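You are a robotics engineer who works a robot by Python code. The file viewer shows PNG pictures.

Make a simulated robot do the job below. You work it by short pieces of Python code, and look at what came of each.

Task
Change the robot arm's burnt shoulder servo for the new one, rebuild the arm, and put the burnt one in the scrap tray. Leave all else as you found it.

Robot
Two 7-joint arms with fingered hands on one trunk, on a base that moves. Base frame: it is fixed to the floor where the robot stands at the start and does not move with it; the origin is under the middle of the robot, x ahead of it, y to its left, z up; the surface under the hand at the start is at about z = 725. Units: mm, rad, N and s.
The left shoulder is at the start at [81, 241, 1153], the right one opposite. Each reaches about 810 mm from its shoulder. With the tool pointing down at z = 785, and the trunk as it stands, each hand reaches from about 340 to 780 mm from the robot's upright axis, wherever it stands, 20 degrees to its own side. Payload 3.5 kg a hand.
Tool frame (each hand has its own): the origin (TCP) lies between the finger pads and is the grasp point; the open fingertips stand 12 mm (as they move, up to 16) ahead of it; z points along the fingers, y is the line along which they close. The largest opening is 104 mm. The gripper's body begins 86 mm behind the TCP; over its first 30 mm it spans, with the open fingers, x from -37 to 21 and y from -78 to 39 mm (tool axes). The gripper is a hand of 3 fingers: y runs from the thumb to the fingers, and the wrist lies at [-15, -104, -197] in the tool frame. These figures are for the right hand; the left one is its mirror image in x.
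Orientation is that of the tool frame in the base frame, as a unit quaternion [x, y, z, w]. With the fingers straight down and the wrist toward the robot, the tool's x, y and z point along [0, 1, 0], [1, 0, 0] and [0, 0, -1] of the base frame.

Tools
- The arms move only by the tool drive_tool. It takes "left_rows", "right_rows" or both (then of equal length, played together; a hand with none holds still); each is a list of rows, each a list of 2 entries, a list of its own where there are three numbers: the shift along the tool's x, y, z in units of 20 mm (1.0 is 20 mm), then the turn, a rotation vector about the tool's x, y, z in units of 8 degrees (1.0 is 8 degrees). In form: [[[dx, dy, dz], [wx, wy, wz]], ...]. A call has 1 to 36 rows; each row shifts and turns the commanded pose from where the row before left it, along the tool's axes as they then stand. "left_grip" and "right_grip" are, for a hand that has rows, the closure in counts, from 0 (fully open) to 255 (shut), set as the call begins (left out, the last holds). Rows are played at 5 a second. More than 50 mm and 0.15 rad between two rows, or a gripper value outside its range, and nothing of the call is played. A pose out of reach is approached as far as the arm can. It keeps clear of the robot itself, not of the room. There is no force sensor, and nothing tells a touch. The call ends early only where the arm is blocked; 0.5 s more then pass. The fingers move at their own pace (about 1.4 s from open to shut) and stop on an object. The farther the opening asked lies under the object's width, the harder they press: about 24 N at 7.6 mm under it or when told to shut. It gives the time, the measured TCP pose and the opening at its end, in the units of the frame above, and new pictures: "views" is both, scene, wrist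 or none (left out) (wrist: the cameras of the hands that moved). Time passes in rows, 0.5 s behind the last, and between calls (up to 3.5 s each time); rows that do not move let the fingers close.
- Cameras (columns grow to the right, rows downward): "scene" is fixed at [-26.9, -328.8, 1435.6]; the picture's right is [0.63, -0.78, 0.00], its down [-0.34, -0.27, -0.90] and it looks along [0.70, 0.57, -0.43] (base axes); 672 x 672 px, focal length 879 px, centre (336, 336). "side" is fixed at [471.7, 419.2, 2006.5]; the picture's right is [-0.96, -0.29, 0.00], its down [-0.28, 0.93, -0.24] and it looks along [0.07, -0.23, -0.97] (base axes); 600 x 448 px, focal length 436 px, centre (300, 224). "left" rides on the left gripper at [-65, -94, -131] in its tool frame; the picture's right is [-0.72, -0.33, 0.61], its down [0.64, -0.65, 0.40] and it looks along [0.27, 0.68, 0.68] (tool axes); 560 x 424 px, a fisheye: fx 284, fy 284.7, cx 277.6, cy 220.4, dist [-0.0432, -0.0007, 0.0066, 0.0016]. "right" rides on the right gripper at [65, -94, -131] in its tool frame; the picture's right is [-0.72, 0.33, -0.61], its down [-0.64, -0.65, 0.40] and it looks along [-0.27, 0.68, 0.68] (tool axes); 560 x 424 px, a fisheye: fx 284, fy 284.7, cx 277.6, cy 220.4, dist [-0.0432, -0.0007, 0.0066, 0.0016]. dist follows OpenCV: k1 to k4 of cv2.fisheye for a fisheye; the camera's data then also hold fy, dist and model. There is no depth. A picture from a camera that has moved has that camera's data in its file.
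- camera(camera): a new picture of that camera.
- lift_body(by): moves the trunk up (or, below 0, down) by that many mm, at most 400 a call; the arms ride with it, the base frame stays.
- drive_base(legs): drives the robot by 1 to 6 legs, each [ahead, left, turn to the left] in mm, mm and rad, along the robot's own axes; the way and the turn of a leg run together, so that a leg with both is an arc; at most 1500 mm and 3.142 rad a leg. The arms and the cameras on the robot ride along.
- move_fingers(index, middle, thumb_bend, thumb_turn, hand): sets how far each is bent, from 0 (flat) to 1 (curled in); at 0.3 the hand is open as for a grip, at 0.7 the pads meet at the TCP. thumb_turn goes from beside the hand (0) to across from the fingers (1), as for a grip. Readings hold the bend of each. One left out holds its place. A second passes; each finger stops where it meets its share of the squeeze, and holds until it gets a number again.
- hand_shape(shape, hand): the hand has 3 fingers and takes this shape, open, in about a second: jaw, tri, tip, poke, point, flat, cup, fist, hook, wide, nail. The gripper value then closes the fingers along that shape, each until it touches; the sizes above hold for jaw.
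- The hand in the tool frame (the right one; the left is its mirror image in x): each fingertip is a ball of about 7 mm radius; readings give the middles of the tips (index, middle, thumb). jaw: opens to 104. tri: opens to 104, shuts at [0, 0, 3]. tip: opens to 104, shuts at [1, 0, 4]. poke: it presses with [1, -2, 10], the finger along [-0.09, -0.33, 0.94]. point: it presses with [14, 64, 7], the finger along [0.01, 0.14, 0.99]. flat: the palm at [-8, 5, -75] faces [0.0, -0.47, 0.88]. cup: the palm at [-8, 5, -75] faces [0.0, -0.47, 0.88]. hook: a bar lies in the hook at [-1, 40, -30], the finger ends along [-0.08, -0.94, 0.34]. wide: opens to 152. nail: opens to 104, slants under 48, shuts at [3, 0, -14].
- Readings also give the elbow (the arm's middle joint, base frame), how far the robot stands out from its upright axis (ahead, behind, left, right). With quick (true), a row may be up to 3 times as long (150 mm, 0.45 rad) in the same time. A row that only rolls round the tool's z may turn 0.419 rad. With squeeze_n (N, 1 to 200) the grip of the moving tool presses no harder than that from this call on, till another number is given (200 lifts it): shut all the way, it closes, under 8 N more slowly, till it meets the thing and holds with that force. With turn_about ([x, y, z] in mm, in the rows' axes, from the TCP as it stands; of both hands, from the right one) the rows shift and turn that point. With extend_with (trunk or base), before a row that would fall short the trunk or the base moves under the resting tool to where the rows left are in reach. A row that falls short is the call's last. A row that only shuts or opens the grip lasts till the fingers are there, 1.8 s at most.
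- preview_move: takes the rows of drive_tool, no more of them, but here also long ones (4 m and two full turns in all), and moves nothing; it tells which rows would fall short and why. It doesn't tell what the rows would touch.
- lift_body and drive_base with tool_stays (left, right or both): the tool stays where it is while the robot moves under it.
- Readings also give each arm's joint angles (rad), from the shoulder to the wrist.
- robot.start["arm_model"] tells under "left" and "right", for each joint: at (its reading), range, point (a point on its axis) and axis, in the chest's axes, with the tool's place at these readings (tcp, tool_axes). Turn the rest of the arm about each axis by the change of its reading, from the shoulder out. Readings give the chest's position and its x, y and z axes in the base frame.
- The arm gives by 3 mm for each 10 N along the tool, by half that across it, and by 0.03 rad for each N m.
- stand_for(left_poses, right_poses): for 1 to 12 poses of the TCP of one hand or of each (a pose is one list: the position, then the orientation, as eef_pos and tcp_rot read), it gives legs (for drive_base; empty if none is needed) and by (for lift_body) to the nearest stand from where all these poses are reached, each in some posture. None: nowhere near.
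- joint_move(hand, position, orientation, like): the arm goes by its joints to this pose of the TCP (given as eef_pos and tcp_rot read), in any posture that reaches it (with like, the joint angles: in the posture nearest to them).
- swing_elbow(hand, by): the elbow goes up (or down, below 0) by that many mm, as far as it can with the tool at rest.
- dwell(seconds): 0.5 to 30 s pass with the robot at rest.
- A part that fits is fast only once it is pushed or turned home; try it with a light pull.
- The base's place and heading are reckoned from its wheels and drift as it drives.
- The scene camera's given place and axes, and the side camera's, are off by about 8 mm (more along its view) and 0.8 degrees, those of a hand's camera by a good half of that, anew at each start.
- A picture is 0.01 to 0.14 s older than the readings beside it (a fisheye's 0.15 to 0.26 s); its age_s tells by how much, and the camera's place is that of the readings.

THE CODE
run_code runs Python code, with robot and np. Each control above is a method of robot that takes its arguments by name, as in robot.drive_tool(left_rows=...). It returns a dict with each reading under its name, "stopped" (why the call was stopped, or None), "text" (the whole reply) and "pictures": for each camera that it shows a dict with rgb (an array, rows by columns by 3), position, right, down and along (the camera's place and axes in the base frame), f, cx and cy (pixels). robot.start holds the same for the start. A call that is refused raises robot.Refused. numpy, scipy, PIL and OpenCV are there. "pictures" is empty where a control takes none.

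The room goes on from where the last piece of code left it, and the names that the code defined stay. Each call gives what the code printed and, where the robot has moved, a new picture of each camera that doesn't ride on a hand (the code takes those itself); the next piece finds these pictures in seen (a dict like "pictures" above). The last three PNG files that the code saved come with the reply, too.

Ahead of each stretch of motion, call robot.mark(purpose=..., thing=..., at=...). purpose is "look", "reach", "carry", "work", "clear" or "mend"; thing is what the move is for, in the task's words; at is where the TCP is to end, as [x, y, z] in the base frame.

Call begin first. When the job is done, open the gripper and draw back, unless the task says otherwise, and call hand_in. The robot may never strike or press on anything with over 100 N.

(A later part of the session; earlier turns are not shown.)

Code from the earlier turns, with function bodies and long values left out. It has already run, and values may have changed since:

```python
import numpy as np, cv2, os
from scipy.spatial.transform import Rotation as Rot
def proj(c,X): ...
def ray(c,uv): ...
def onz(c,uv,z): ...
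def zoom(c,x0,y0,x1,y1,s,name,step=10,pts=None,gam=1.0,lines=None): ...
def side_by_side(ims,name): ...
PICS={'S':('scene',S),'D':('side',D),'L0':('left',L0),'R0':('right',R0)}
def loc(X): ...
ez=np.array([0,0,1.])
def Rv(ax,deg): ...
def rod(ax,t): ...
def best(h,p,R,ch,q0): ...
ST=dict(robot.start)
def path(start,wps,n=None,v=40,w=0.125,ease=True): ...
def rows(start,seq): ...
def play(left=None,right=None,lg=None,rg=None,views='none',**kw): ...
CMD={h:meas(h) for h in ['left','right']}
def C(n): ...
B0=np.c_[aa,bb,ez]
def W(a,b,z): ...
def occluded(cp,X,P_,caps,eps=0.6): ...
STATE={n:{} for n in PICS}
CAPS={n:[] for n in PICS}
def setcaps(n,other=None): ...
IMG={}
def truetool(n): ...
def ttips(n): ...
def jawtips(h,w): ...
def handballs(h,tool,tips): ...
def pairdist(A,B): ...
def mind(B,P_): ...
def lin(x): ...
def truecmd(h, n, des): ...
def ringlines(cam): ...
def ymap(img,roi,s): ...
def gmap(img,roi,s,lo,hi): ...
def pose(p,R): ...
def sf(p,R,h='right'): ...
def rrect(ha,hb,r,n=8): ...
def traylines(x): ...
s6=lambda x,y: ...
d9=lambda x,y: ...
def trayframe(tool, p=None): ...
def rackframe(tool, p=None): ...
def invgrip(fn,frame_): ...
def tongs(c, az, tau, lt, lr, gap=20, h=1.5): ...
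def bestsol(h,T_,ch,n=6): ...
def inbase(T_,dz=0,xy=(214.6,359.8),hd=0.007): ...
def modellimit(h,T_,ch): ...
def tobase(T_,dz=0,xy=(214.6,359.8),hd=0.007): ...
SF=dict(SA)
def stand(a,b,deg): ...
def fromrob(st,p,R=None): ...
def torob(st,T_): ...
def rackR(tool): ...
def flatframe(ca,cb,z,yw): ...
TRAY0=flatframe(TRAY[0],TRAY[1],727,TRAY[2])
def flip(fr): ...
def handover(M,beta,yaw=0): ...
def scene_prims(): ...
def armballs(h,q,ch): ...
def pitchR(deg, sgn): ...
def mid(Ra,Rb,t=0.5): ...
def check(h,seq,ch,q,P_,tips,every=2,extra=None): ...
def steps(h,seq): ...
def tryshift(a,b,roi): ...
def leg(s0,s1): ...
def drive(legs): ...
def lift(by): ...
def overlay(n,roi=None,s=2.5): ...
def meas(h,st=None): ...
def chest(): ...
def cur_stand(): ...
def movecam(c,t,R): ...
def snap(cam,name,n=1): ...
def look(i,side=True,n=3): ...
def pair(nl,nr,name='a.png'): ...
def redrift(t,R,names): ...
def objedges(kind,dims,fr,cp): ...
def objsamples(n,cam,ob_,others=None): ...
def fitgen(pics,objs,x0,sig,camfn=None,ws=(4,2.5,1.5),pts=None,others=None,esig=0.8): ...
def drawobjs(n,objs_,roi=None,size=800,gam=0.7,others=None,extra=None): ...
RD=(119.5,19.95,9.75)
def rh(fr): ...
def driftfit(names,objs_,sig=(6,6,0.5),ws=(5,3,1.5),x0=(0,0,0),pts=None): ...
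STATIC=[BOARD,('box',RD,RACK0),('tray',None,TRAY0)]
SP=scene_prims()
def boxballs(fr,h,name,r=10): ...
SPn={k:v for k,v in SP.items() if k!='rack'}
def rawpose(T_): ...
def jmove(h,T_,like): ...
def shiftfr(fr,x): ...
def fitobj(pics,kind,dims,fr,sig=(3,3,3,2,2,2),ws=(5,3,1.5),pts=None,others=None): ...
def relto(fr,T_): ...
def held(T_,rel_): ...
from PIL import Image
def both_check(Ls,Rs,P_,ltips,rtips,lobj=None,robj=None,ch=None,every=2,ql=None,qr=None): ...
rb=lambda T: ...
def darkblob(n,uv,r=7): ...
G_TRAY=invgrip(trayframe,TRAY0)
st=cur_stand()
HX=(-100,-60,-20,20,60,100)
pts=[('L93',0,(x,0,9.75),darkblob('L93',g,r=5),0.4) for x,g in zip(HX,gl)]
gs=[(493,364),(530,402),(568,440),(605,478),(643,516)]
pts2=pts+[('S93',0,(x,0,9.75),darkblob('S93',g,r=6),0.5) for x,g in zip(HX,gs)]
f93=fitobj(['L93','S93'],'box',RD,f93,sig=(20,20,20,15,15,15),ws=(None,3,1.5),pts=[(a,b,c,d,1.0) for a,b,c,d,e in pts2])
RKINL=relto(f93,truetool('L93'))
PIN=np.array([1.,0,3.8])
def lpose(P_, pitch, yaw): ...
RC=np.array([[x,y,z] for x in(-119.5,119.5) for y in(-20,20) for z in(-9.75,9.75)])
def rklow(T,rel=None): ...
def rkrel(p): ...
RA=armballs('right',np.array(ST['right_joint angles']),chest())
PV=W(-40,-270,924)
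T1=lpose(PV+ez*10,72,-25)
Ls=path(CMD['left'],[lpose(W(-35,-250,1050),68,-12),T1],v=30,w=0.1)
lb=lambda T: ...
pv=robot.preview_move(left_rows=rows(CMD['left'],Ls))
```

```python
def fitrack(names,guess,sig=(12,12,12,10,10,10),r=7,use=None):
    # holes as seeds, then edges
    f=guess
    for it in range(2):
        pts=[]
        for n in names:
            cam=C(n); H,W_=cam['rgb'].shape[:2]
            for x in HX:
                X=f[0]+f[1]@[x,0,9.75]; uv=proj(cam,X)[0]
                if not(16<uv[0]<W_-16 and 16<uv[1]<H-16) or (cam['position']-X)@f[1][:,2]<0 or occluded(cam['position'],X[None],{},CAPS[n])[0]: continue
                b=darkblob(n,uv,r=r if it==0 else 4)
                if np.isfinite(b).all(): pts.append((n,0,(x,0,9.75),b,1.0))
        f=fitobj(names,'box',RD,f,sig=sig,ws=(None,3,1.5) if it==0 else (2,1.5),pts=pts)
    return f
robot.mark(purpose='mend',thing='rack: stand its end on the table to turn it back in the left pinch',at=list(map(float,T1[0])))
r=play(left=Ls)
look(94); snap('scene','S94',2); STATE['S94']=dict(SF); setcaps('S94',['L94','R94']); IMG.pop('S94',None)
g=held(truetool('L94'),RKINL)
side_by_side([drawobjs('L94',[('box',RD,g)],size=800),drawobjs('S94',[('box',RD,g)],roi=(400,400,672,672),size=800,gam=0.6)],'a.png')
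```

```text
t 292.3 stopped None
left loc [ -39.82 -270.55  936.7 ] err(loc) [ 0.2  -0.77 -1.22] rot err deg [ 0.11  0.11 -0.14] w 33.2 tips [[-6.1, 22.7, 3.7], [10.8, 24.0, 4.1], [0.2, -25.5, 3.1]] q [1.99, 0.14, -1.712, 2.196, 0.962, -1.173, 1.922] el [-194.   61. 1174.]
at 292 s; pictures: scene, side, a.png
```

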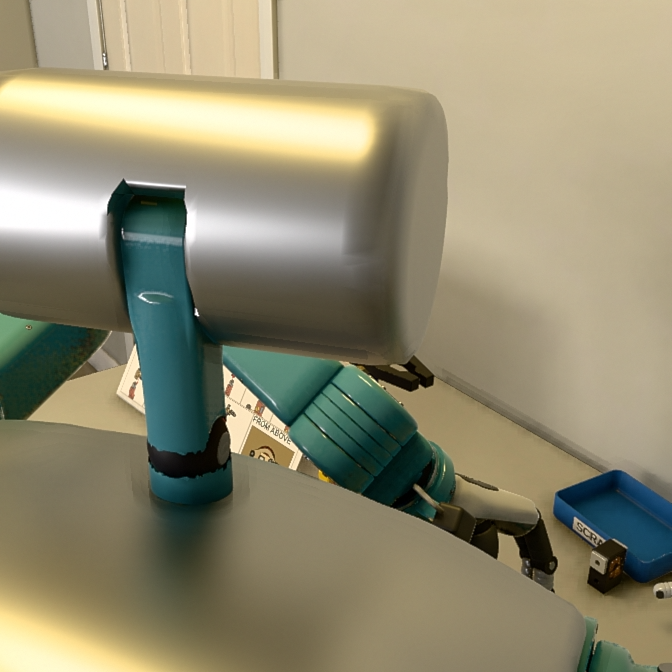

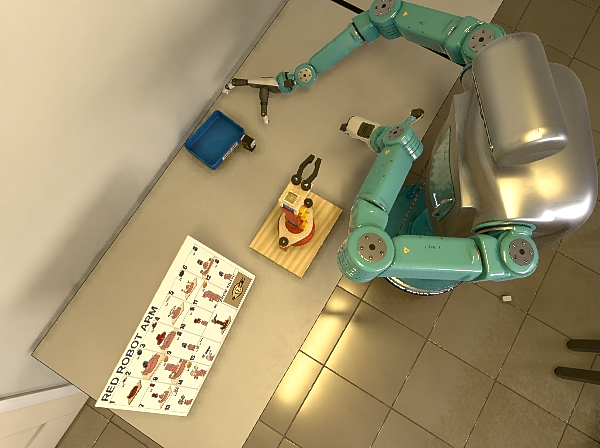

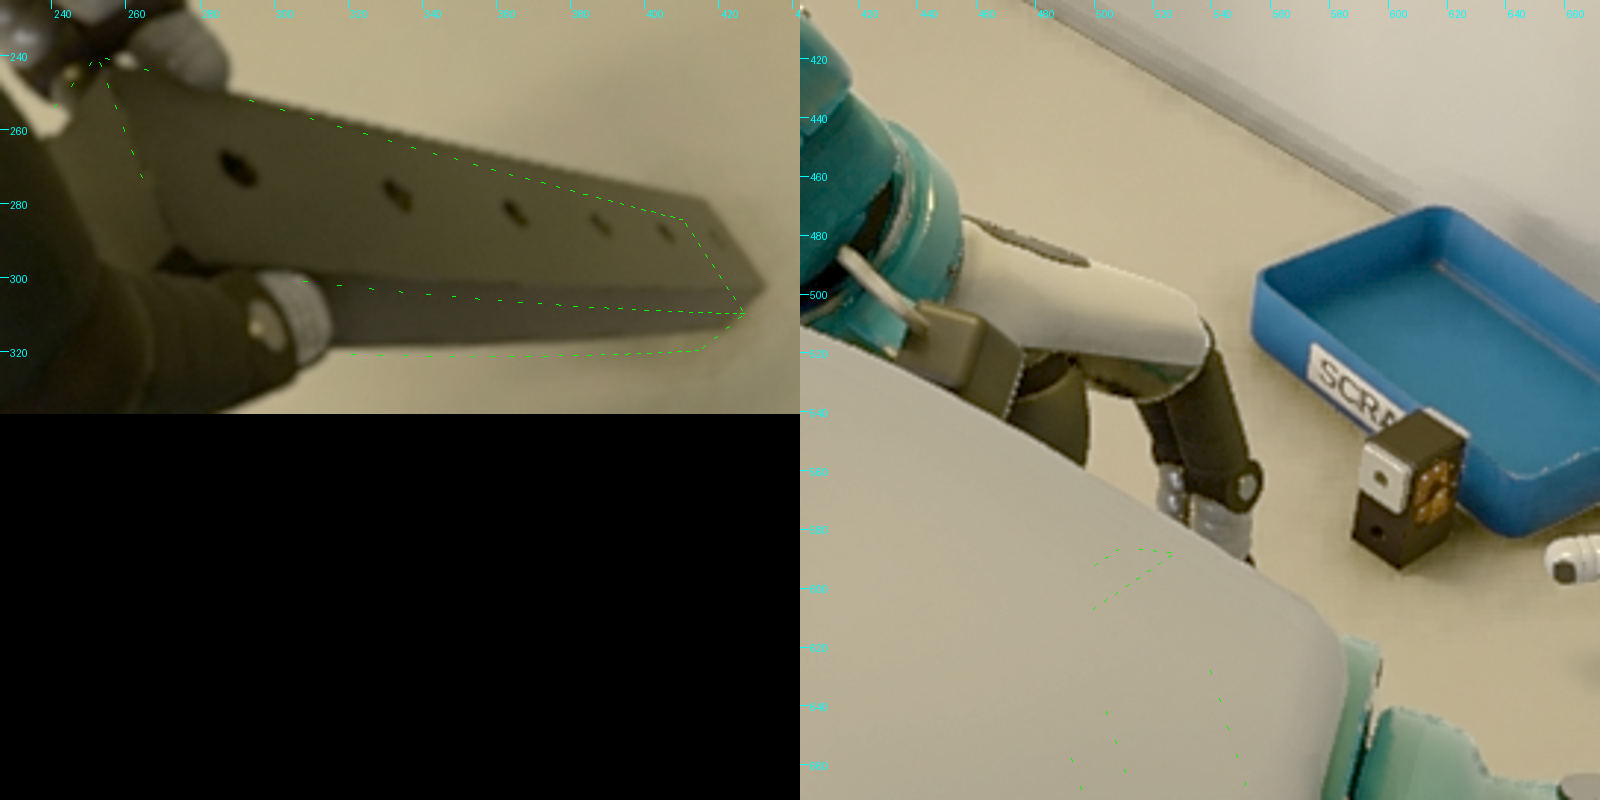

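```python
def fitheld(names,tn,rel,kind,dims,pin,sig=(1.2,1.2,1.2,3,8,3),ws=(6,3,1.5),pts=None,x0=None):
    tool=truetool(tn)
    def rl(x): D=Rot.from_rotvec(np.radians(x[3:])).as_matrix(); return pin+x[:3]+D@(rel[0]-pin),D@rel[1]
    x=fitgen(names,lambda x:[(kind,dims,held(tool,rl(x)))],np.zeros(6) if x0 is None else x0,sig,ws=ws,pts=pts); return rl(x)
def rkrep(rel,n):
    t=np.array(PICS[n][1]['tips']); print('p %.1f'%np.degrees(np.arctan2(-rel[1][0,0],rel[1][2,0])),'yaw %.1f'%np.degrees(np.arcsin(rel[1][1,0])),'twist %.1f'%np.degrees(np.arcsin(rel[1][1,2])),'tips',((t-rel[0])@rel[1]).round(1).tolist(),'low %.1f'%rklow(truetool(n),rel))
r94=fitheld(['L94'],'L94',rkrel(15),'box',RD,PIN); rkrep(r94,'L94')
drawobjs('L94',[('box',RD,held(truetool('L94'),r94))],size=1100).save('a.png')
```

```text
fit [-1.77 -1.03 -0.4   0.31  1.67 -2.23] sd [0.45 0.55 0.77 0.17 0.15 0.54] n 96 med 0.21
p 13.4 yaw -1.0 twist 1.5 tips [[-97.2, 24.6, 9.2], [-100.7, 26.3, -7.3], [-98.4, -23.5, 1.9]] low 740.1
at 292 s; pictures: a.png
```

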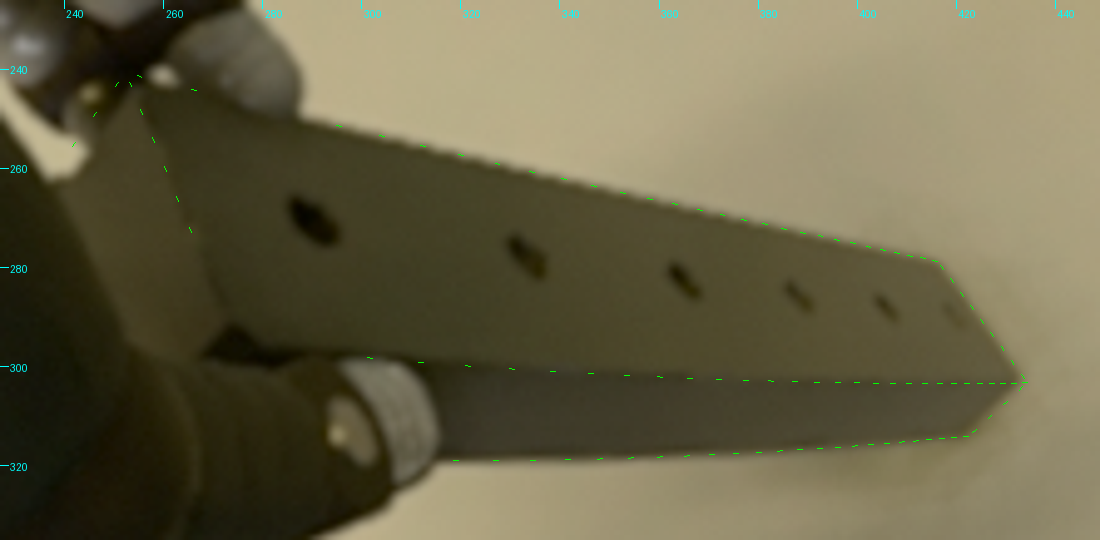

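```python
T2=lpose(PV,110,-25)
Ls=path(CMD['left'],[lpose(PV,76,-25),T2],v=10,w=0.1); print(len(Ls),steps('left',Ls))
pv=robot.preview_move(left_rows=rows(CMD['left'],Ls)); print(pv['text'][:100])
if pv['text'].startswith('every row'):
    robot.mark(purpose='mend',thing='rack: turn it back in the left pinch against the table',at=list(map(float,T2[0])))
    r=play(left=Ls)
    look(95,side=False); RKINL=r94
    r95=fitheld(['L95'],'L95',rkrel(48),'box',RD,PIN); rkrep(r95,'L95')
    side_by_side([drawobjs('L95',[('box',RD,held(truetool('L95'),r95))],size=1000),Image.fromarray(C('L95')['rgb'])],'a.png')
```

```text
9 (np.float64(6.9), np.float64(0.099))
every row is in reach
left fingertips at the last pose, as now bent (base frame): [[485.0, -135.0, 9
t 294.3 stopped None
left loc [ -39.19 -273.28  927.8 ] err(loc) [ 0.61 -1.05  0.57] rot err deg [-0.21  0.11  0.12] w 33.4 tips [[-6.1, 22.7, 3.7], [10.8, 24.0, 4.1], [0.2, -25.5, 3.1]] q [1.969, -0.305, -1.662, 1.871, 1.103, -1.777, 1.6] el [-148.  -63. 1171.]
fit [-1.18  0.1   1.8   1.32 -0.48 -0.37] sd [0.48 0.47 0.62 0.69 0.23 0.7 ] n 82 med 0.13
p 48.5 yaw -1.6 twist 2.8 tips [[-95.8, 24.5, 8.1], [-108.2, 26.0, -3.3], [-99.5, -23.6, 2.0]] low 724.7
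at 294 s; pictures: scene, side, a.png
```

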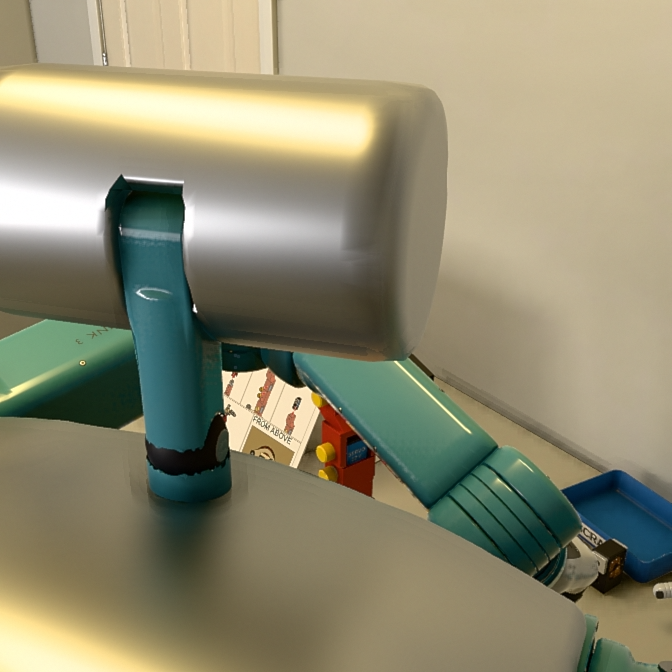

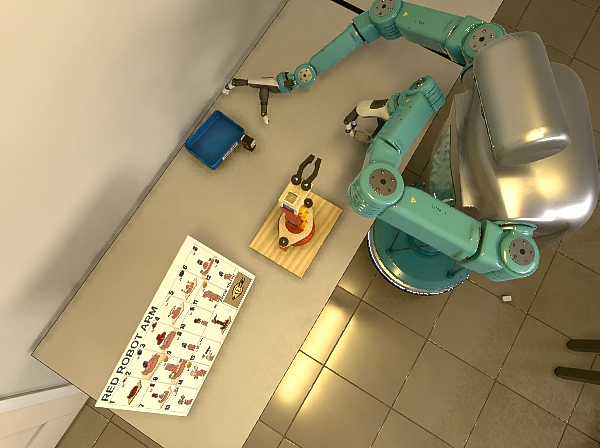

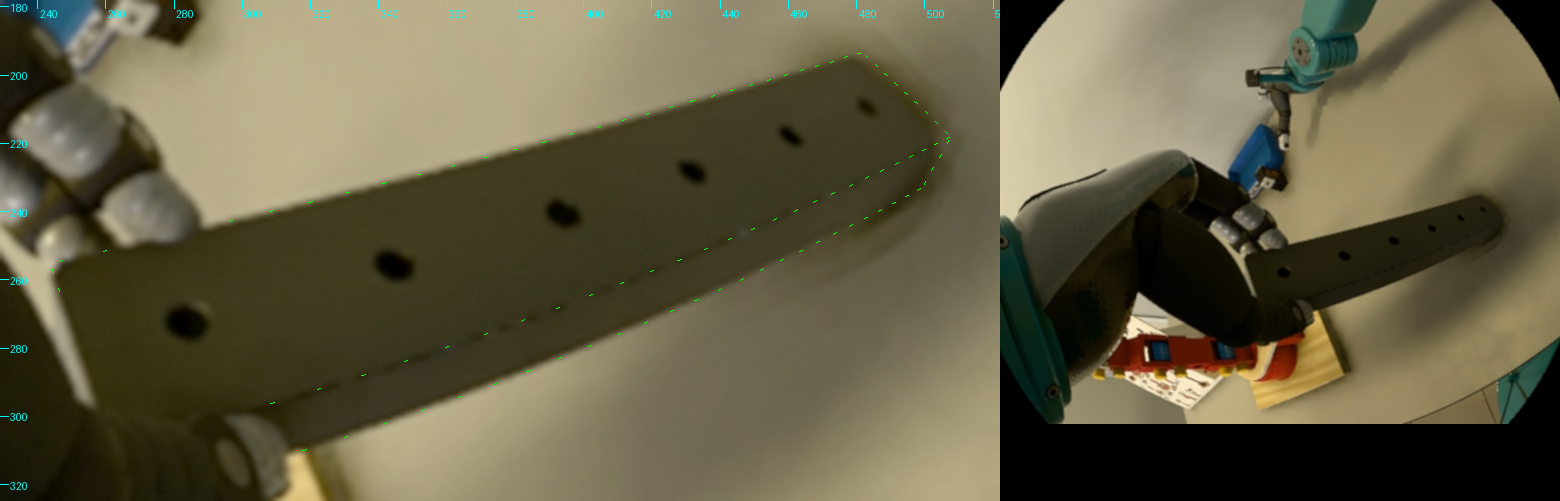

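```python
RKINL=r95; RKINL=rkrel(44)
lb=lambda T:boxballs(held(T,RKINL),RD,'rack')
for x,y,z,yaw in [(380,-60,1000,-90),(380,-60,1000,-70),(350,-40,1000,-70),(360,0,1000,-70),(340,-60,1000,-60),(400,-80,1000,-60)]:
    T=lpose(fromrob(st,(x,y,z)),128,yaw); q,mg,el=best('left',*T,chest(),ST['left_joint angles'])
    print((x,y,z,yaw),loc(T[0]).round(),q.round(2),round(mg,2),el.round(),mind(handballs('left',T,jawtips('left',34)),SPn),mind(lb(T),SPn),mind(armballs('left',q,chest()),SPn),pairdist(lb(T),RA),(B0.T@held(T,RKINL)[1][:,0]).round(2))
print(STATIC[2][:2],STATIC[0][:2])
side_by_side([drawobjs('R93',[STATIC[2],('box',SP['burnt'][3],(SP['burnt'][1],SP['burnt'][2]))],roi=(90,190,330,420),size=1100)],'a.png')
```

```text
(380, -60, 1000, -90) [ -54. -215. 1002.] [ 1.9   0.28 -1.46  2.4   0.9  -1.32  0.44] 0.11 [-220.   99. 1159.] (101, 'jaws', 'thumb') (54, 'table', 'rack') (123, 'jaws', 'wrist') (256, 'rack', 'fore') [-0.1  -0.03 -0.99]
(380, -60, 1000, -70) [ -53. -216. 1002.] [ 2.12  0.08 -1.58  2.33  0.96 -1.52  0.89] 0.19 [-198.   42. 1220.] (110, 'jaws', 'thumb') (54, 'table', 'rack') (146, 'jaws', 'wrist') (252, 'rack', 'fore') [-0.09 -0.06 -0.99]
(350, -40, 1000, -70) [ -89. -214. 1002.] [ 2.2   0.08 -1.58  2.45  1.01 -1.54  1.03] 0.07 [-205.   37. 1242.] (125, 'jaws', 'middle') (54, 'table', 'rack') (171, 'jaws', 'wrist') (266, 'rack', 'upper') [-0.09 -0.06 -0.99]
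(360, 0, 1000, -70) [-100. -174. 1002.] [ 2.15  0.24 -1.56  2.51  0.98 -1.55  0.95] -1 [-228.   82. 1227.] (97, 'jaws', 'middle') (54, 'table', 'rack') (152, 'jaws', 'wrist') (303, 'rack', 'upper') [-0.09 -0.06 -0.99]
(340, -60, 1000, -60) [ -87. -237. 1002.] [ 2.32 -0.11 -1.59  2.32  1.14 -1.6   1.23] 0.2 [-196.  -21. 1269.] (140, 'jaws', 'middle') (54, 'table', 'rack') (190, 'jaws', 'fore') (246, 'rack', 'upper') [-0.08 -0.08 -0.99]
(400, -80, 1000, -60) [ -25. -224. 1002.] [ 2.16 -0.05 -1.61  2.14  1.01 -1.57  0.99] 0.36 [-185.    6. 1229.] (113, 'jaws', 'thumb') (54, 'table', 'rack') (146, 'jaws', 'wrist') (225, 'rack', 'fore') [-0.08 -0.08 -0.99]
('tray', None) ('box', (np.float64(89.96371229098844), np.float64(120.05531612624952), np.float64(6.064379041488736)))
at 294 s; pictures: a.png
```

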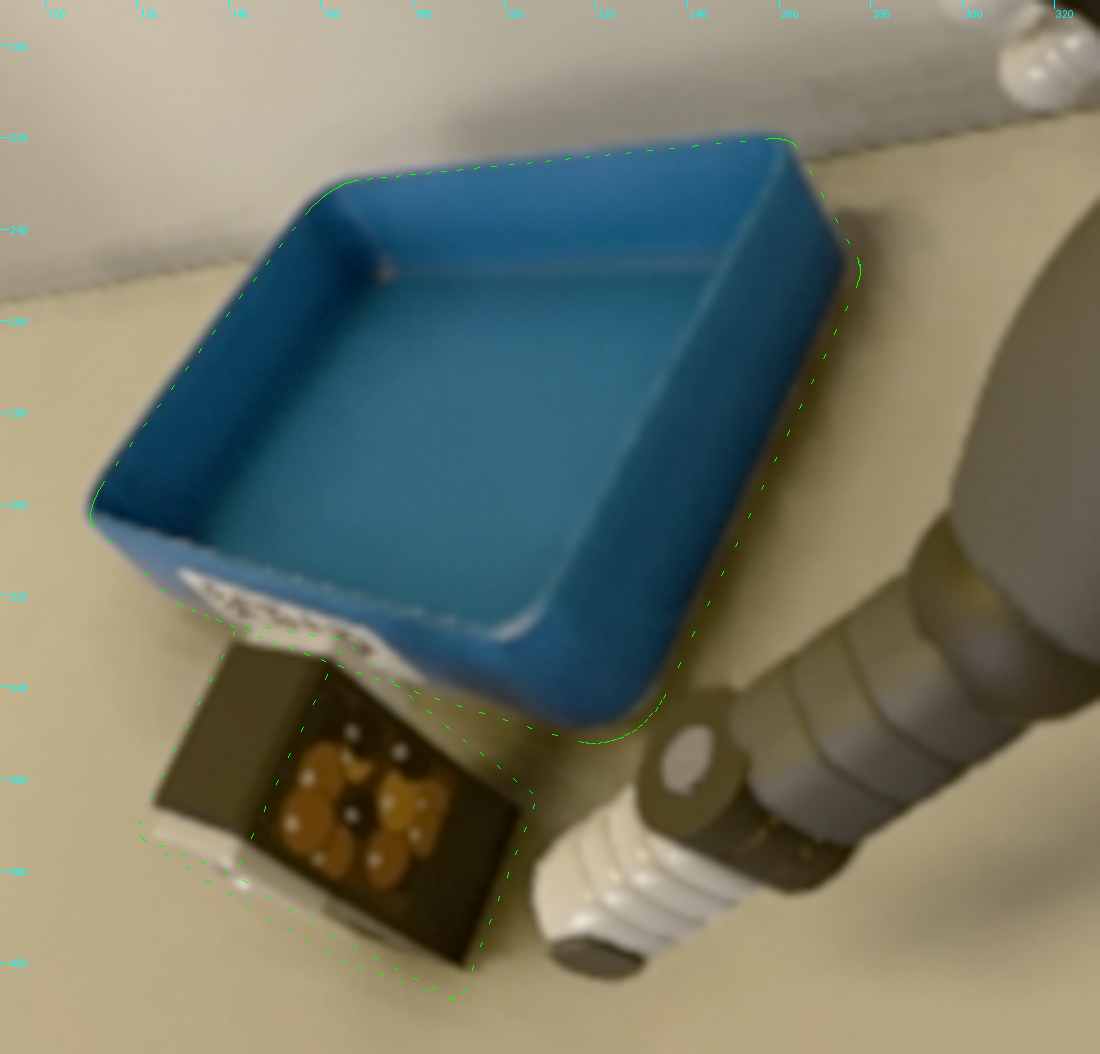

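```python
print(ST['right_fingertips'],[k for k in ST if 'bend' in k],[ST[k] for k in ST if 'bend' in k])
D=C('D93'); L=C('L95')
side_by_side([zoom(D,215,65,295,135,10,None,step=10,gam=0.8,pts=proj(D,ttips('R93'))),zoom(C('L93'),305,200,385,270,10,None,step=10,gam=0.7,pts=proj(C('L93'),ttips('R93')))],'a.png')
side_by_side([zoom(L,240,60,330,160,9,None,step=10,gam=0.7,pts=proj(L,ttips('R93'))),zoom(C('R93'),190,140,420,420,3.2,None,step=20,gam=0.7,pts=proj(C('R93'),ttips('R93')))],'b.png')
```

```text
[[5.6, 82.0, -13.7], [-10.8, 83.3, -12.8], [-0.2, -83.4, -15.5]] ['left_bend', 'right_bend'] [[0.58, 0.57, 0.55, 1.0], [0.14, 0.16, 0.0, 1.0]]
at 294 s; pictures: a.png, b.png
```

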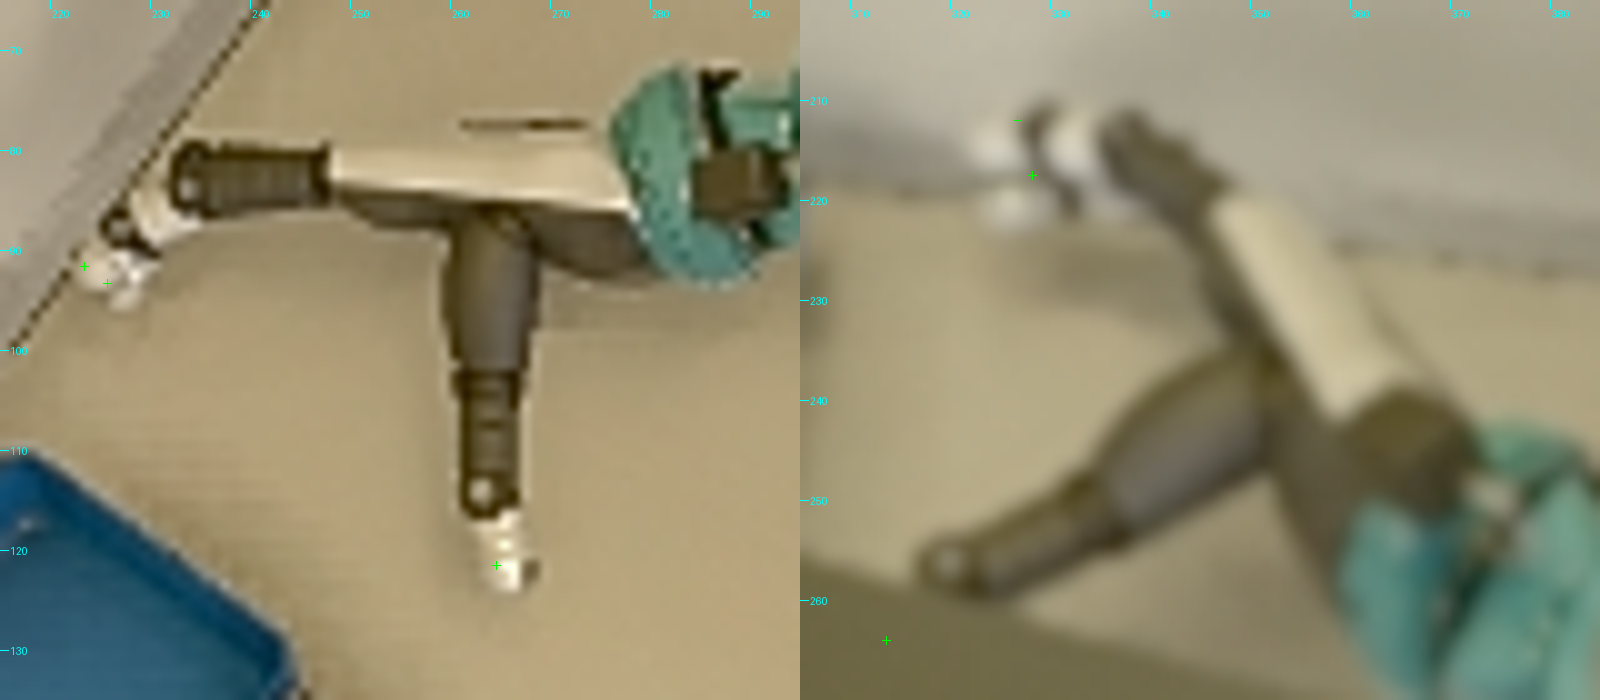

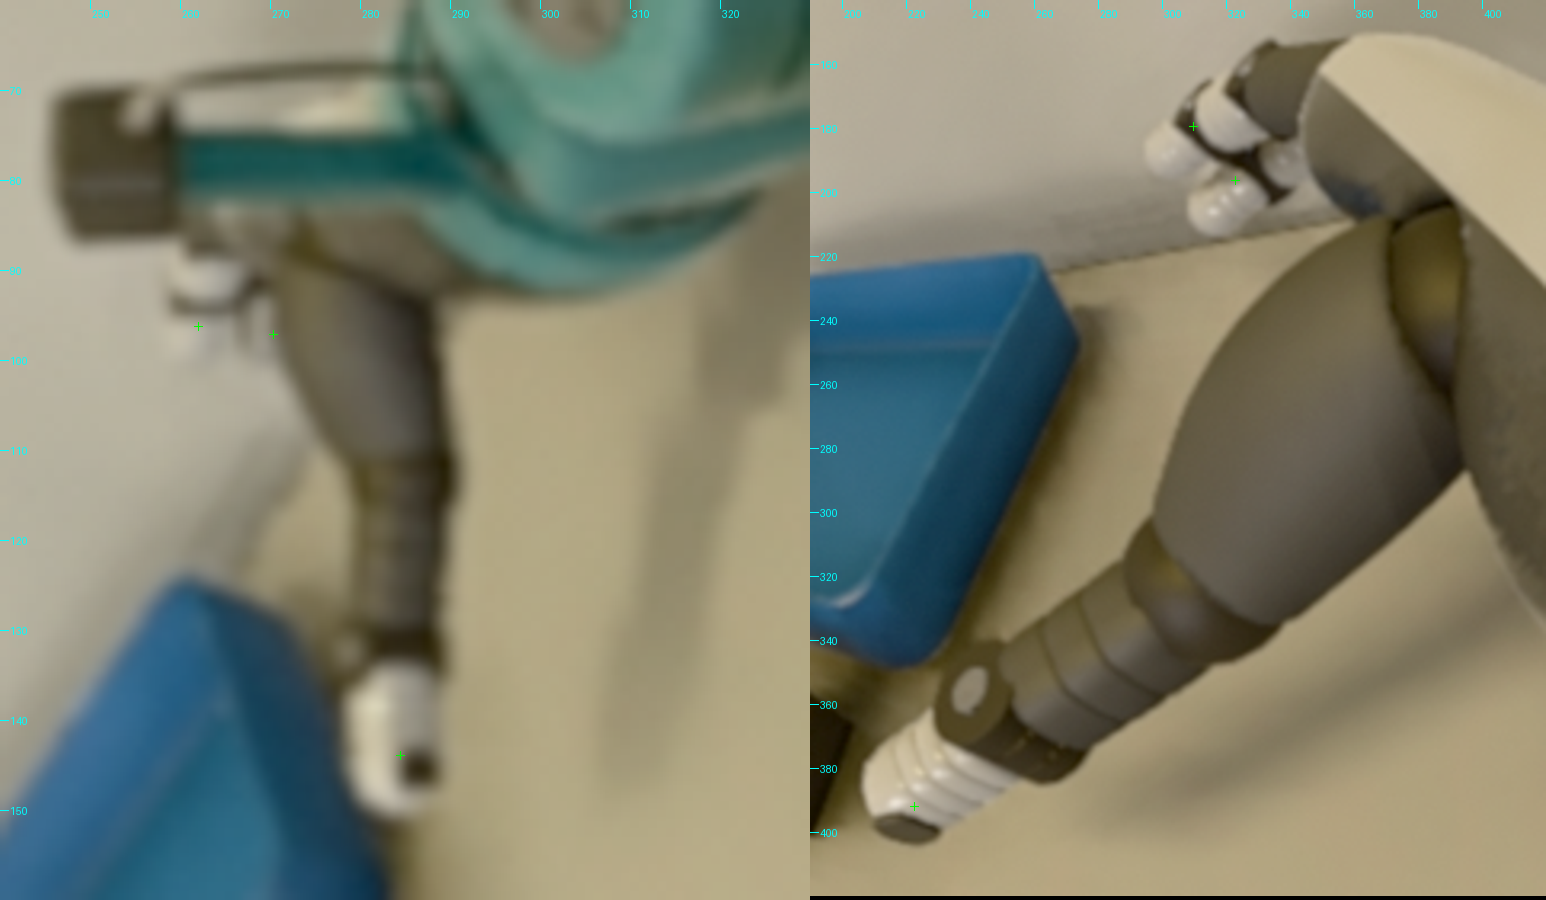

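```python
t93=fitobj(['R93'],'tray',None,TRAY0,sig=(3,3,2,0.5,0.5,1.5)); print(loc(t93[0]))
cam=C('R93'); zt=t93[0][2]
for uv,z in(((203.5,366.5),0),((191.5,401),0),((159.5,333),51),((141.5,330.5),51),((124,364.5),51),((143,373),51)):
    X=onz(cam,uv,zt+z); print(uv,loc(X).round(1),'tray frame',((X-t93[0])@t93[1]).round(1))
# the wall's foot
for uv in((105,250),(135,246),(270,224.5),(300,218.5),(325,214)):
    X=onz(cam,uv,zt); print('wall',loc(X).round(1),((X-t93[0])@t93[1]).round(1))
drawobjs('R93',[('tray',None,t93)],roi=(90,190,330,420),size=1100).save('a.png')
```

```text
fit [2.01 3.32 0.31 0.07 0.04 0.6 ] sd [0.26 0.31 0.26 0.13 0.16 0.17] n 133 med 0.13
[ 366.69 -106.36  727.31]
(203.5, 366.5) [ 282.5 -161.6  727.3] tray frame [-64.5 -77.3   0. ]
(191.5, 401) [ 251.7 -162.7  727.3] tray frame [ -69.1 -107.8   -0. ]
(159.5, 333) [ 282.1 -160.5  778.3] tray frame [-63.4 -77.8  51. ]
(141.5, 330.5) [ 281.6 -140.1  778.3] tray frame [-43.2 -80.7  51. ]
(124, 364.5) [ 252.  -139.6  778.3] tray frame [ -46.1 -110.2   51. ]
(143, 373) [ 251.1 -162.7  778.3] tray frame [ -69.2 -108.5   51. ]
wall [458.  186.6 727.3] [301.5  57.1  -0.3]
wall [453.1  74.  727.3] [189.1  65.1  -0.2]
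wall [ 447.1 -174.9  727.3] [-58.9  87.8   0.1]
wall [ 448.2 -209.5  727.3] [-93.1  92.8   0.2]
wall [ 448.2 -236.5  727.3] [-120.    95.9    0.2]
at 294 s; pictures: a.png
```

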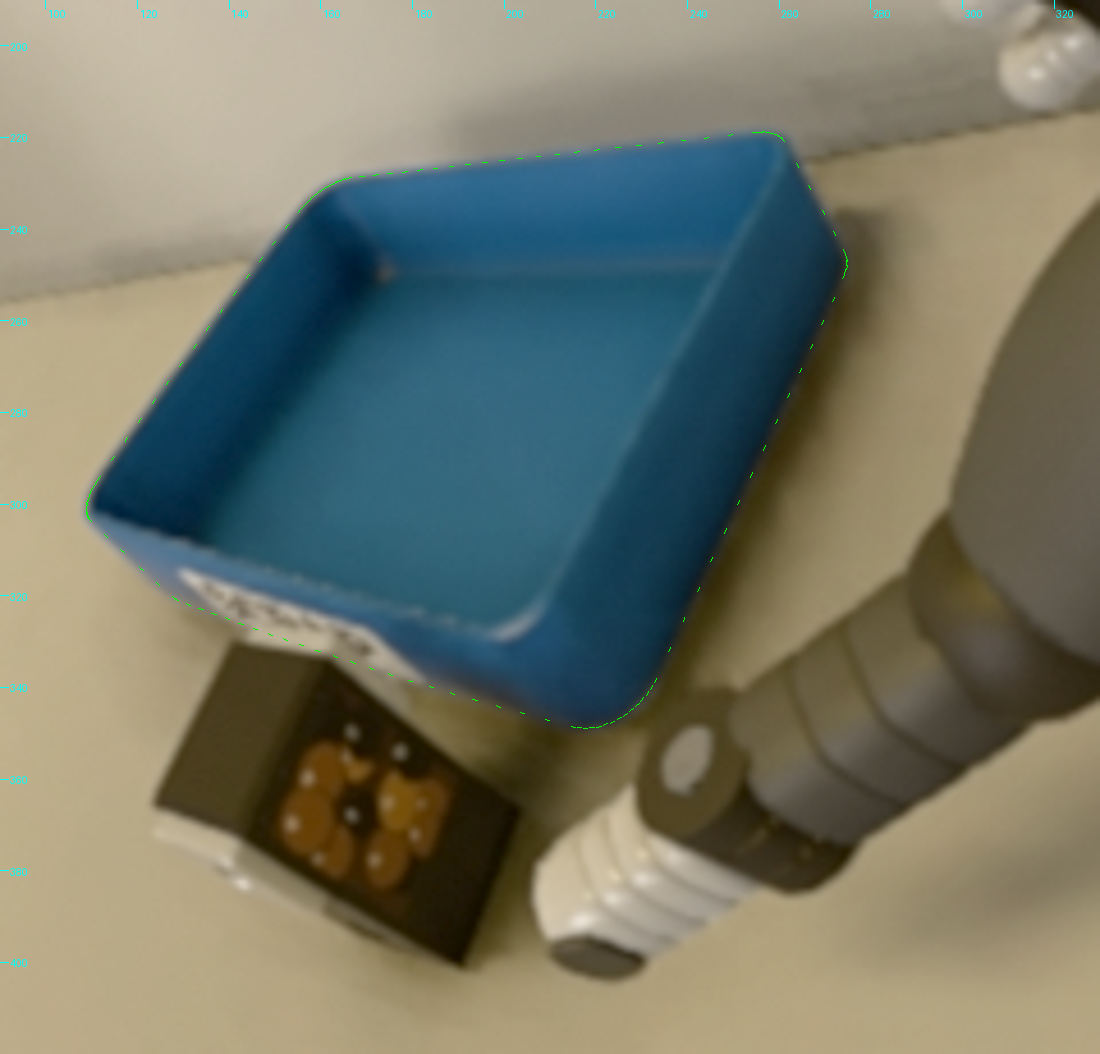

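```python
GT=truecmd('right','R93',invgrip(trayframe,t93)); GT=(GT[0]+t93[1][:,1]*3.3,GT[1]); print(loc(GT[0]),loc(G_TRAY[0]))
PG=(GT[0]-t93[1][:,0]*32+ez*6,GT[1])
PARKL=lpose(fromrob(st,(370,-60,1000)),130,-62)
# left: first steepen the rack about its foot, then lift
Ls=path(CMD['left'],[lpose(PV+ez*28,118,-30),PARKL],n=9)
Rs=path(CMD['right'],[PG],n=7)
print(steps('left',Ls),steps('right',Rs),[round(rklow(T)) for T in Ls])
both_check(Ls,Rs,{k:v for k,v in SPn.items() if k not in('table','tray','burnt')},jawtips('left',34),[[6,72,-3],[-11,72,-3],[0,-72,-4]],lobj=lb,every=3)
pv=robot.preview_move(left_rows=rows(CMD['left'],Ls),right_rows=rows(CMD['right'],Rs+[Rs[-1]]*2)); print(pv['text'][:100])
if pv['text'].startswith('every row'):
    robot.mark(purpose='mend',thing='scrap tray, borrowed as the second tong for the fallen camera cube',at=list(map(float,GT[0])))
    r=play(left=Ls,right=Rs,rg=39)
    look(96); print([ST[k] for k in ST if 'bend' in k])
    r96=fitheld(['L96'],'L96',rkrel(43),'box',RD,PIN); rkrep(r96,'L96')
    t96=fitobj(['R96'],'tray',None,t93,sig=(3,3,2,0.5,0.5,1.5)); print(((ttips('R96')-t96[0])@t96[1]).round(1))
    side_by_side([drawobjs('L96',[('box',RD,held(truetool('L96'),r96))],size=700),drawobjs('R96',[('tray',None,t96)],roi=(110,160,370,420),size=900)],'a.png')
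```

```text
[ 363.67 -162.6   745.29] [ 357.59 -165.94  745.62]
(np.float64(15.7), np.float64(0.109)) (np.float64(9.3), np.float64(0.002)) [721, 731, 742, 753, 763, 771, 777, 779, 779]
2 L [ -40. -272.  961.] [ 2.1 -0.3 -1.7  1.9  1.2 -1.8  1.5] e0 (133, 'jaws', 'fore') | R [ 345. -213.  766.] [ 1.2  0.7 -1.5  1.1  2.3  0.2  0.4] e0 (30, 'wall', 'index') | pair (61, 'cam', 'upper')
5 L [ -50. -251.  993.] [ 2.3 -0.2 -1.6  2.1  1.1 -1.6  1.3] e0 (142, 'jaws', 'rack') | R [ 359. -196.  752.] [ 1.1  0.6 -1.3  0.9  2.   0.1  0.5] e0 (17, 'wall', 'index') | pair (103, 'cam', 'upper')
8 L [ -61. -222. 1002.] [ 2.3 -0.  -1.6  2.3  1.  -1.6  1.1] e0 (105, 'board', 'rack') | R [ 360. -194.  751.] [ 1.1  0.6 -1.3  0.9  1.9  0.1  0.6] e0 (15, 'wall', 'index') | pair (148, 'fore', 'upper')
left hand would fall short: row 6, 7, 8, 9 (row 6: the arm would meet the robot's body; short by 12.
at 294 s; pictures: scene, side
```

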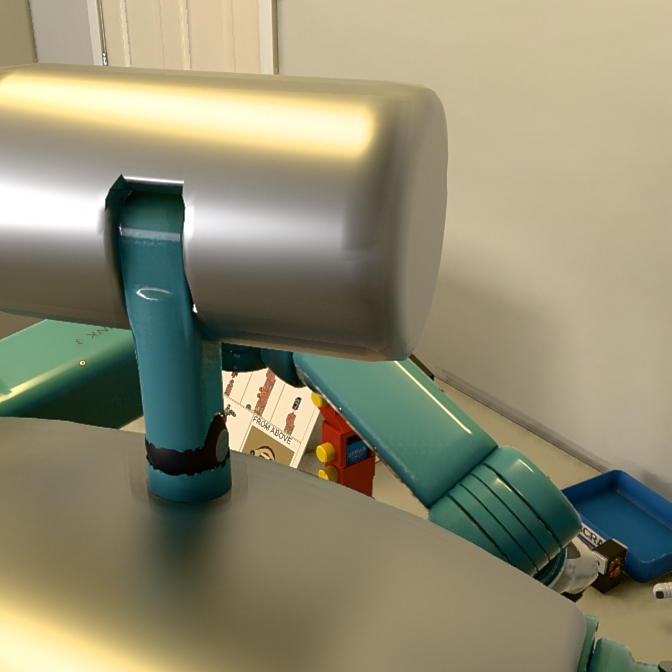

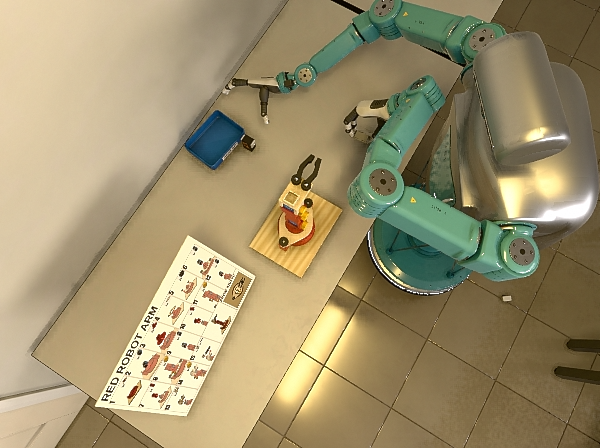

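```python
for x,y,z,pt,yaw in [(400,-70,990,125,-50),(420,-70,990,128,-55),(420,-90,990,122,-40),(440,-80,990,128,-60),(400,-100,980,120,-40)]:
    T=lpose(fromrob(st,(x,y,z)),pt,yaw); Ls=path(CMD['left'],[lpose(PV+ez*28,116,-28),T],n=8)
    pv=robot.preview_move(left_rows=rows(CMD['left'],Ls)); q,mg,el=best('left',*T,chest(),ST['left_joint angles'])
    print((x,y,z,pt,yaw),loc(T[0]).round(),q.round(1),mind(handballs('left',T,jawtips('left',34)),SPn),mind(armballs('left',q,chest()),SPn),pv['text'][:110])
```

```text
(400, -70, 990, 125, -50) [ -30. -215.  993.] [ 2.2 -0.1 -1.6  2.1  1.1 -1.6  1.1] (114, 'jaws', 'thumb') (143, 'jaws', 'wrist') every row is in reach
left fingertips at the last pose, as now bent (base frame): [[505.0, -89.0, 986.0], [514
(420, -70, 990, 128, -55) [ -13. -205.  992.] [ 2.1 -0.  -1.6  2.1  1.  -1.6  1. ] (101, 'jaws', 'thumb') (127, 'jaws', 'wrist') every row is in reach
left fingertips at the last pose, as now bent (base frame): [[523.0, -85.0, 985.0], [533
(420, -90, 990, 122, -40) [  -2. -223.  993.] [ 2.2 -0.2 -1.7  1.9  1.1 -1.6  1.2] (120, 'jaws', 'middle') (133, 'jaws', 'fore') every row is in reach
left fingertips at the last pose, as now bent (base frame): [[533.0, -101.0, 986.0], [54
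(440, -80, 990, 128, -60) [   9. -204.  992.] [ 2.   0.  -1.6  2.1  0.9 -1.5  0.8] (95, 'jaws', 'thumb') (110, 'jaws', 'wrist') every row is in reach
left fingertips at the last pose, as now bent (base frame): [[544.0, -91.0, 985.0], [554
(400, -100, 980, 120, -40) [ -14. -241.  983.] [ 2.2 -0.2 -1.7  1.9  1.2 -1.6  1.3] (140, 'jaws', 'middle') (135, 'jaws', 'fore') every row is in reach
left fingertips at the last pose, as now bent (base frame): [[516.0, -116.0, 976.0], [52
at 294 s; pictures: scene, side
```

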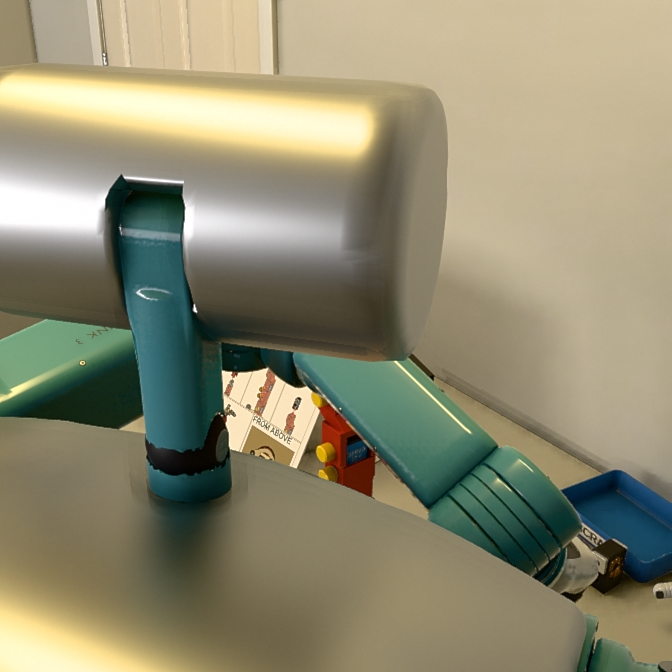

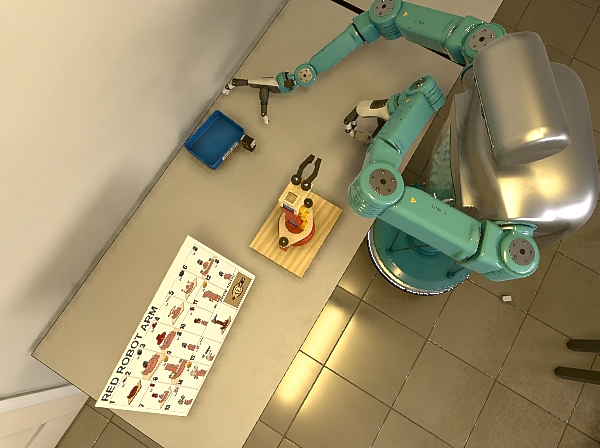

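```python
PARKL=lpose(fromrob(st,(410,-65,990)),126,-55)
Ls=path(CMD['left'],[lpose(PV+ez*28,116,-28),PARKL],n=8)
Rs=path(CMD['right'],[PG],n=8)
pv=robot.preview_move(left_rows=rows(CMD['left'],Ls),right_rows=rows(CMD['right'],Rs)); print(pv['text'][:100])
if pv['text'].startswith('every row'):
    robot.mark(purpose='mend',thing='scrap tray, borrowed as the second tong for the fallen camera cube',at=list(map(float,GT[0])))
    r=play(left=Ls,right=Rs,rg=39)
    look(96); print([ST[k] for k in ST if 'bend' in k])
    r96=fitheld(['L96'],'L96',rkrel(43),'box',RD,PIN); rkrep(r96,'L96')
    t96=fitobj(['R96'],'tray',None,t93,sig=(3,3,2,0.5,0.5,1.5)); print(((ttips('R96')-t96[0])@t96[1]).round(1))
    side_by_side([drawobjs('L96',[('box',RD,held(truetool('L96'),r96))],size=700),drawobjs('R96',[('tray',None,t96)],roi=(110,160,370,420),size=900)],'a.png')
```

```text
every row is in reach
left fingertips at the last pose, as now bent (base frame): [[512.0, -83.0, 98
t 297.2 stopped None
left loc [ -24.92 -206.4   992.6 ] err(loc) [-1.01 -0.45  0.11] rot err deg [ 0.07  0.04 -0.09] w 33.3 tips [[-6.1, 22.7, 3.7], [10.8, 23.0, 4.3], [-1.2, -27.0, 2.7]] q [2.145, -0.019, -1.625, 2.136, 1.021, -1.595, 1.03] el [-186.   13. 1221.]
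right loc [ 359.83 -194.16  750.7 ] err(loc) [-0.17  0.23 -0.55] rot err deg [-0.05 -0.25 -0.31] w 129.1 tips [[5.8, 71.1, -5.0], [-11.7, 70.5, -4.2], [0.2, -72.3, -5.9]] q [1.089, 0.586, -1.276, 0.897, 2.019, 0.108, 0.48] el [  42. -534.  952.]
[[0.58, 0.58, 0.56, 1.0], [0.24, 0.23, 0.0, 1.0]]
fit [-0.3  -0.51 -0.14 -1.03  3.35 -0.29] sd [0.45 0.45 0.6  0.26 0.19 0.34] n 96 med 0.16
p 39.6 yaw -0.6 twist 2.3 tips [[-96.3, 24.9, 8.4], [-106.6, 25.6, -5.0], [-99.6, -24.7, 3.2]] low 769.2
fit [-0.2  -0.2  -1.05  0.13  0.03  0.61] sd [0.21 0.23 0.22 0.14 0.18 0.19] n 117 med 0.19
[[-90.4  73.3  31.8]
 [-97.5  72.6  15.8]
 [-91.4 -70.1  27. ]]
at 297 s; pictures: scene, side, a.png
```

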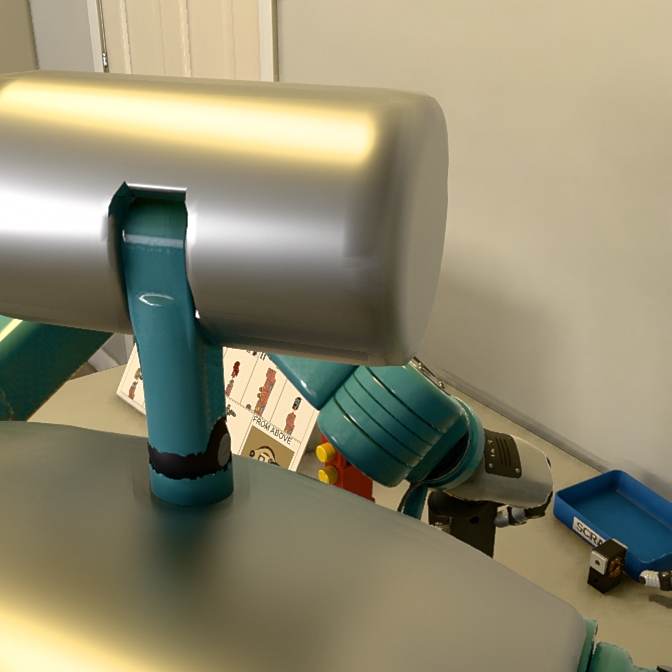

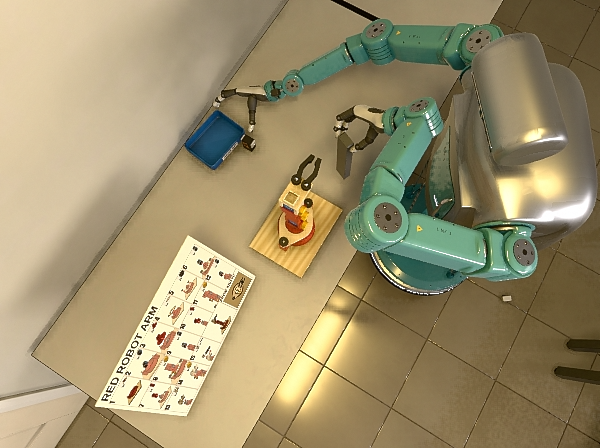

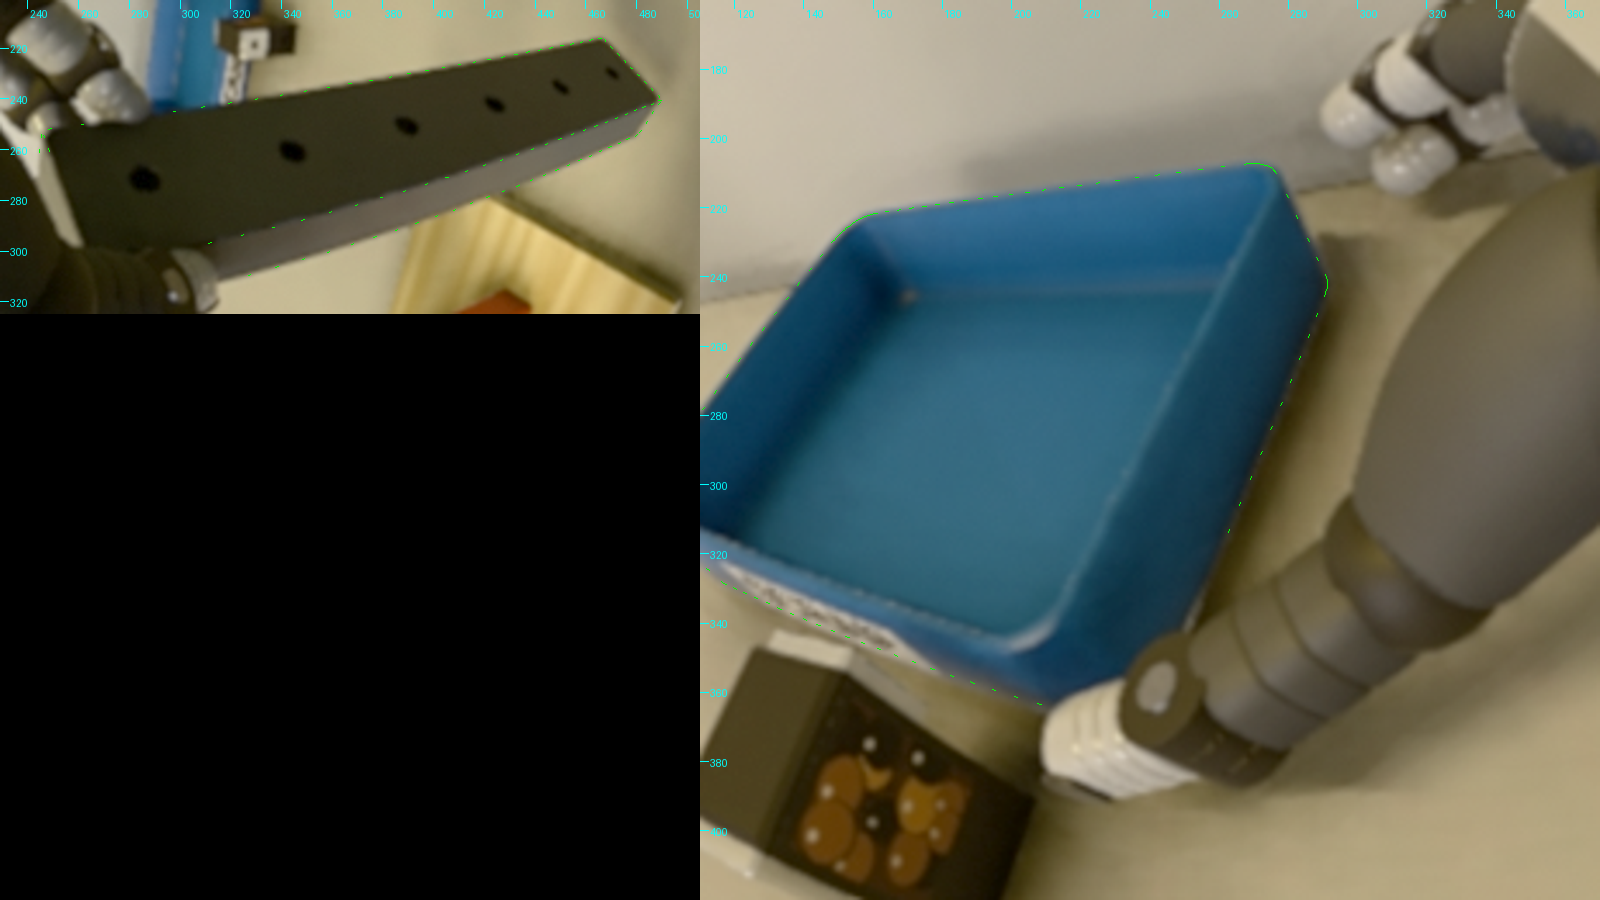

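```python
def ontool(n,uv,x):
    p,R=truetool(n); c=C(n); d=ray(c,uv); t=(x-(c['position']-p)@R[:,0])/(d@R[:,0]); return ((c['position']+t*d-p)@R).round(1)
for x in(6,8,10): print('joint',ontool('R96',(242,358),x),ontool('R93',(240,356.5),x))
for uv in((212,365),(221,358),(231,356),(209,375),(214,387),(229,390),(252,384),(262,386),(277,376),(252,342),(270,330),(288,320)): print(uv,ontool('R96',uv,0))
D=C('D96'); zoom(D,205,75,275,155,12,'a.png',step=10,gam=0.8,pts=proj(D,ttips('R96')))
```

```text
joint [  6.  -65.6 -27.2] [  6.  -64.8 -24.9]
joint [  8.  -66.7 -31. ] [  8.  -65.9 -28.8]
joint [ 10.  -67.8 -34.9] [ 10.  -67.  -32.7]
(212, 365) [ -0.  -67.1  13.8]
(221, 358) [  0.  -62.2   6.7]
(231, 356) [  0.  -60.9  -3.6]
(209, 375) [ -0.  -73.7  11.3]
(214, 387) [ -0.  -80.2  -1.1]
(229, 390) [ -0.  -80.1 -17.1]
(252, 384) [ -0.  -75.5 -33.3]
(262, 386) [  0.  -75.9 -40.8]
(277, 376) [  0.  -71.1 -47.8]
(252, 342) [ -0.  -53.1 -18.4]
(270, 330) [ -0.  -47.5 -29.8]
(288, 320) [ -0.  -43.8 -40.9]
at 297 s; pictures: a.png
```

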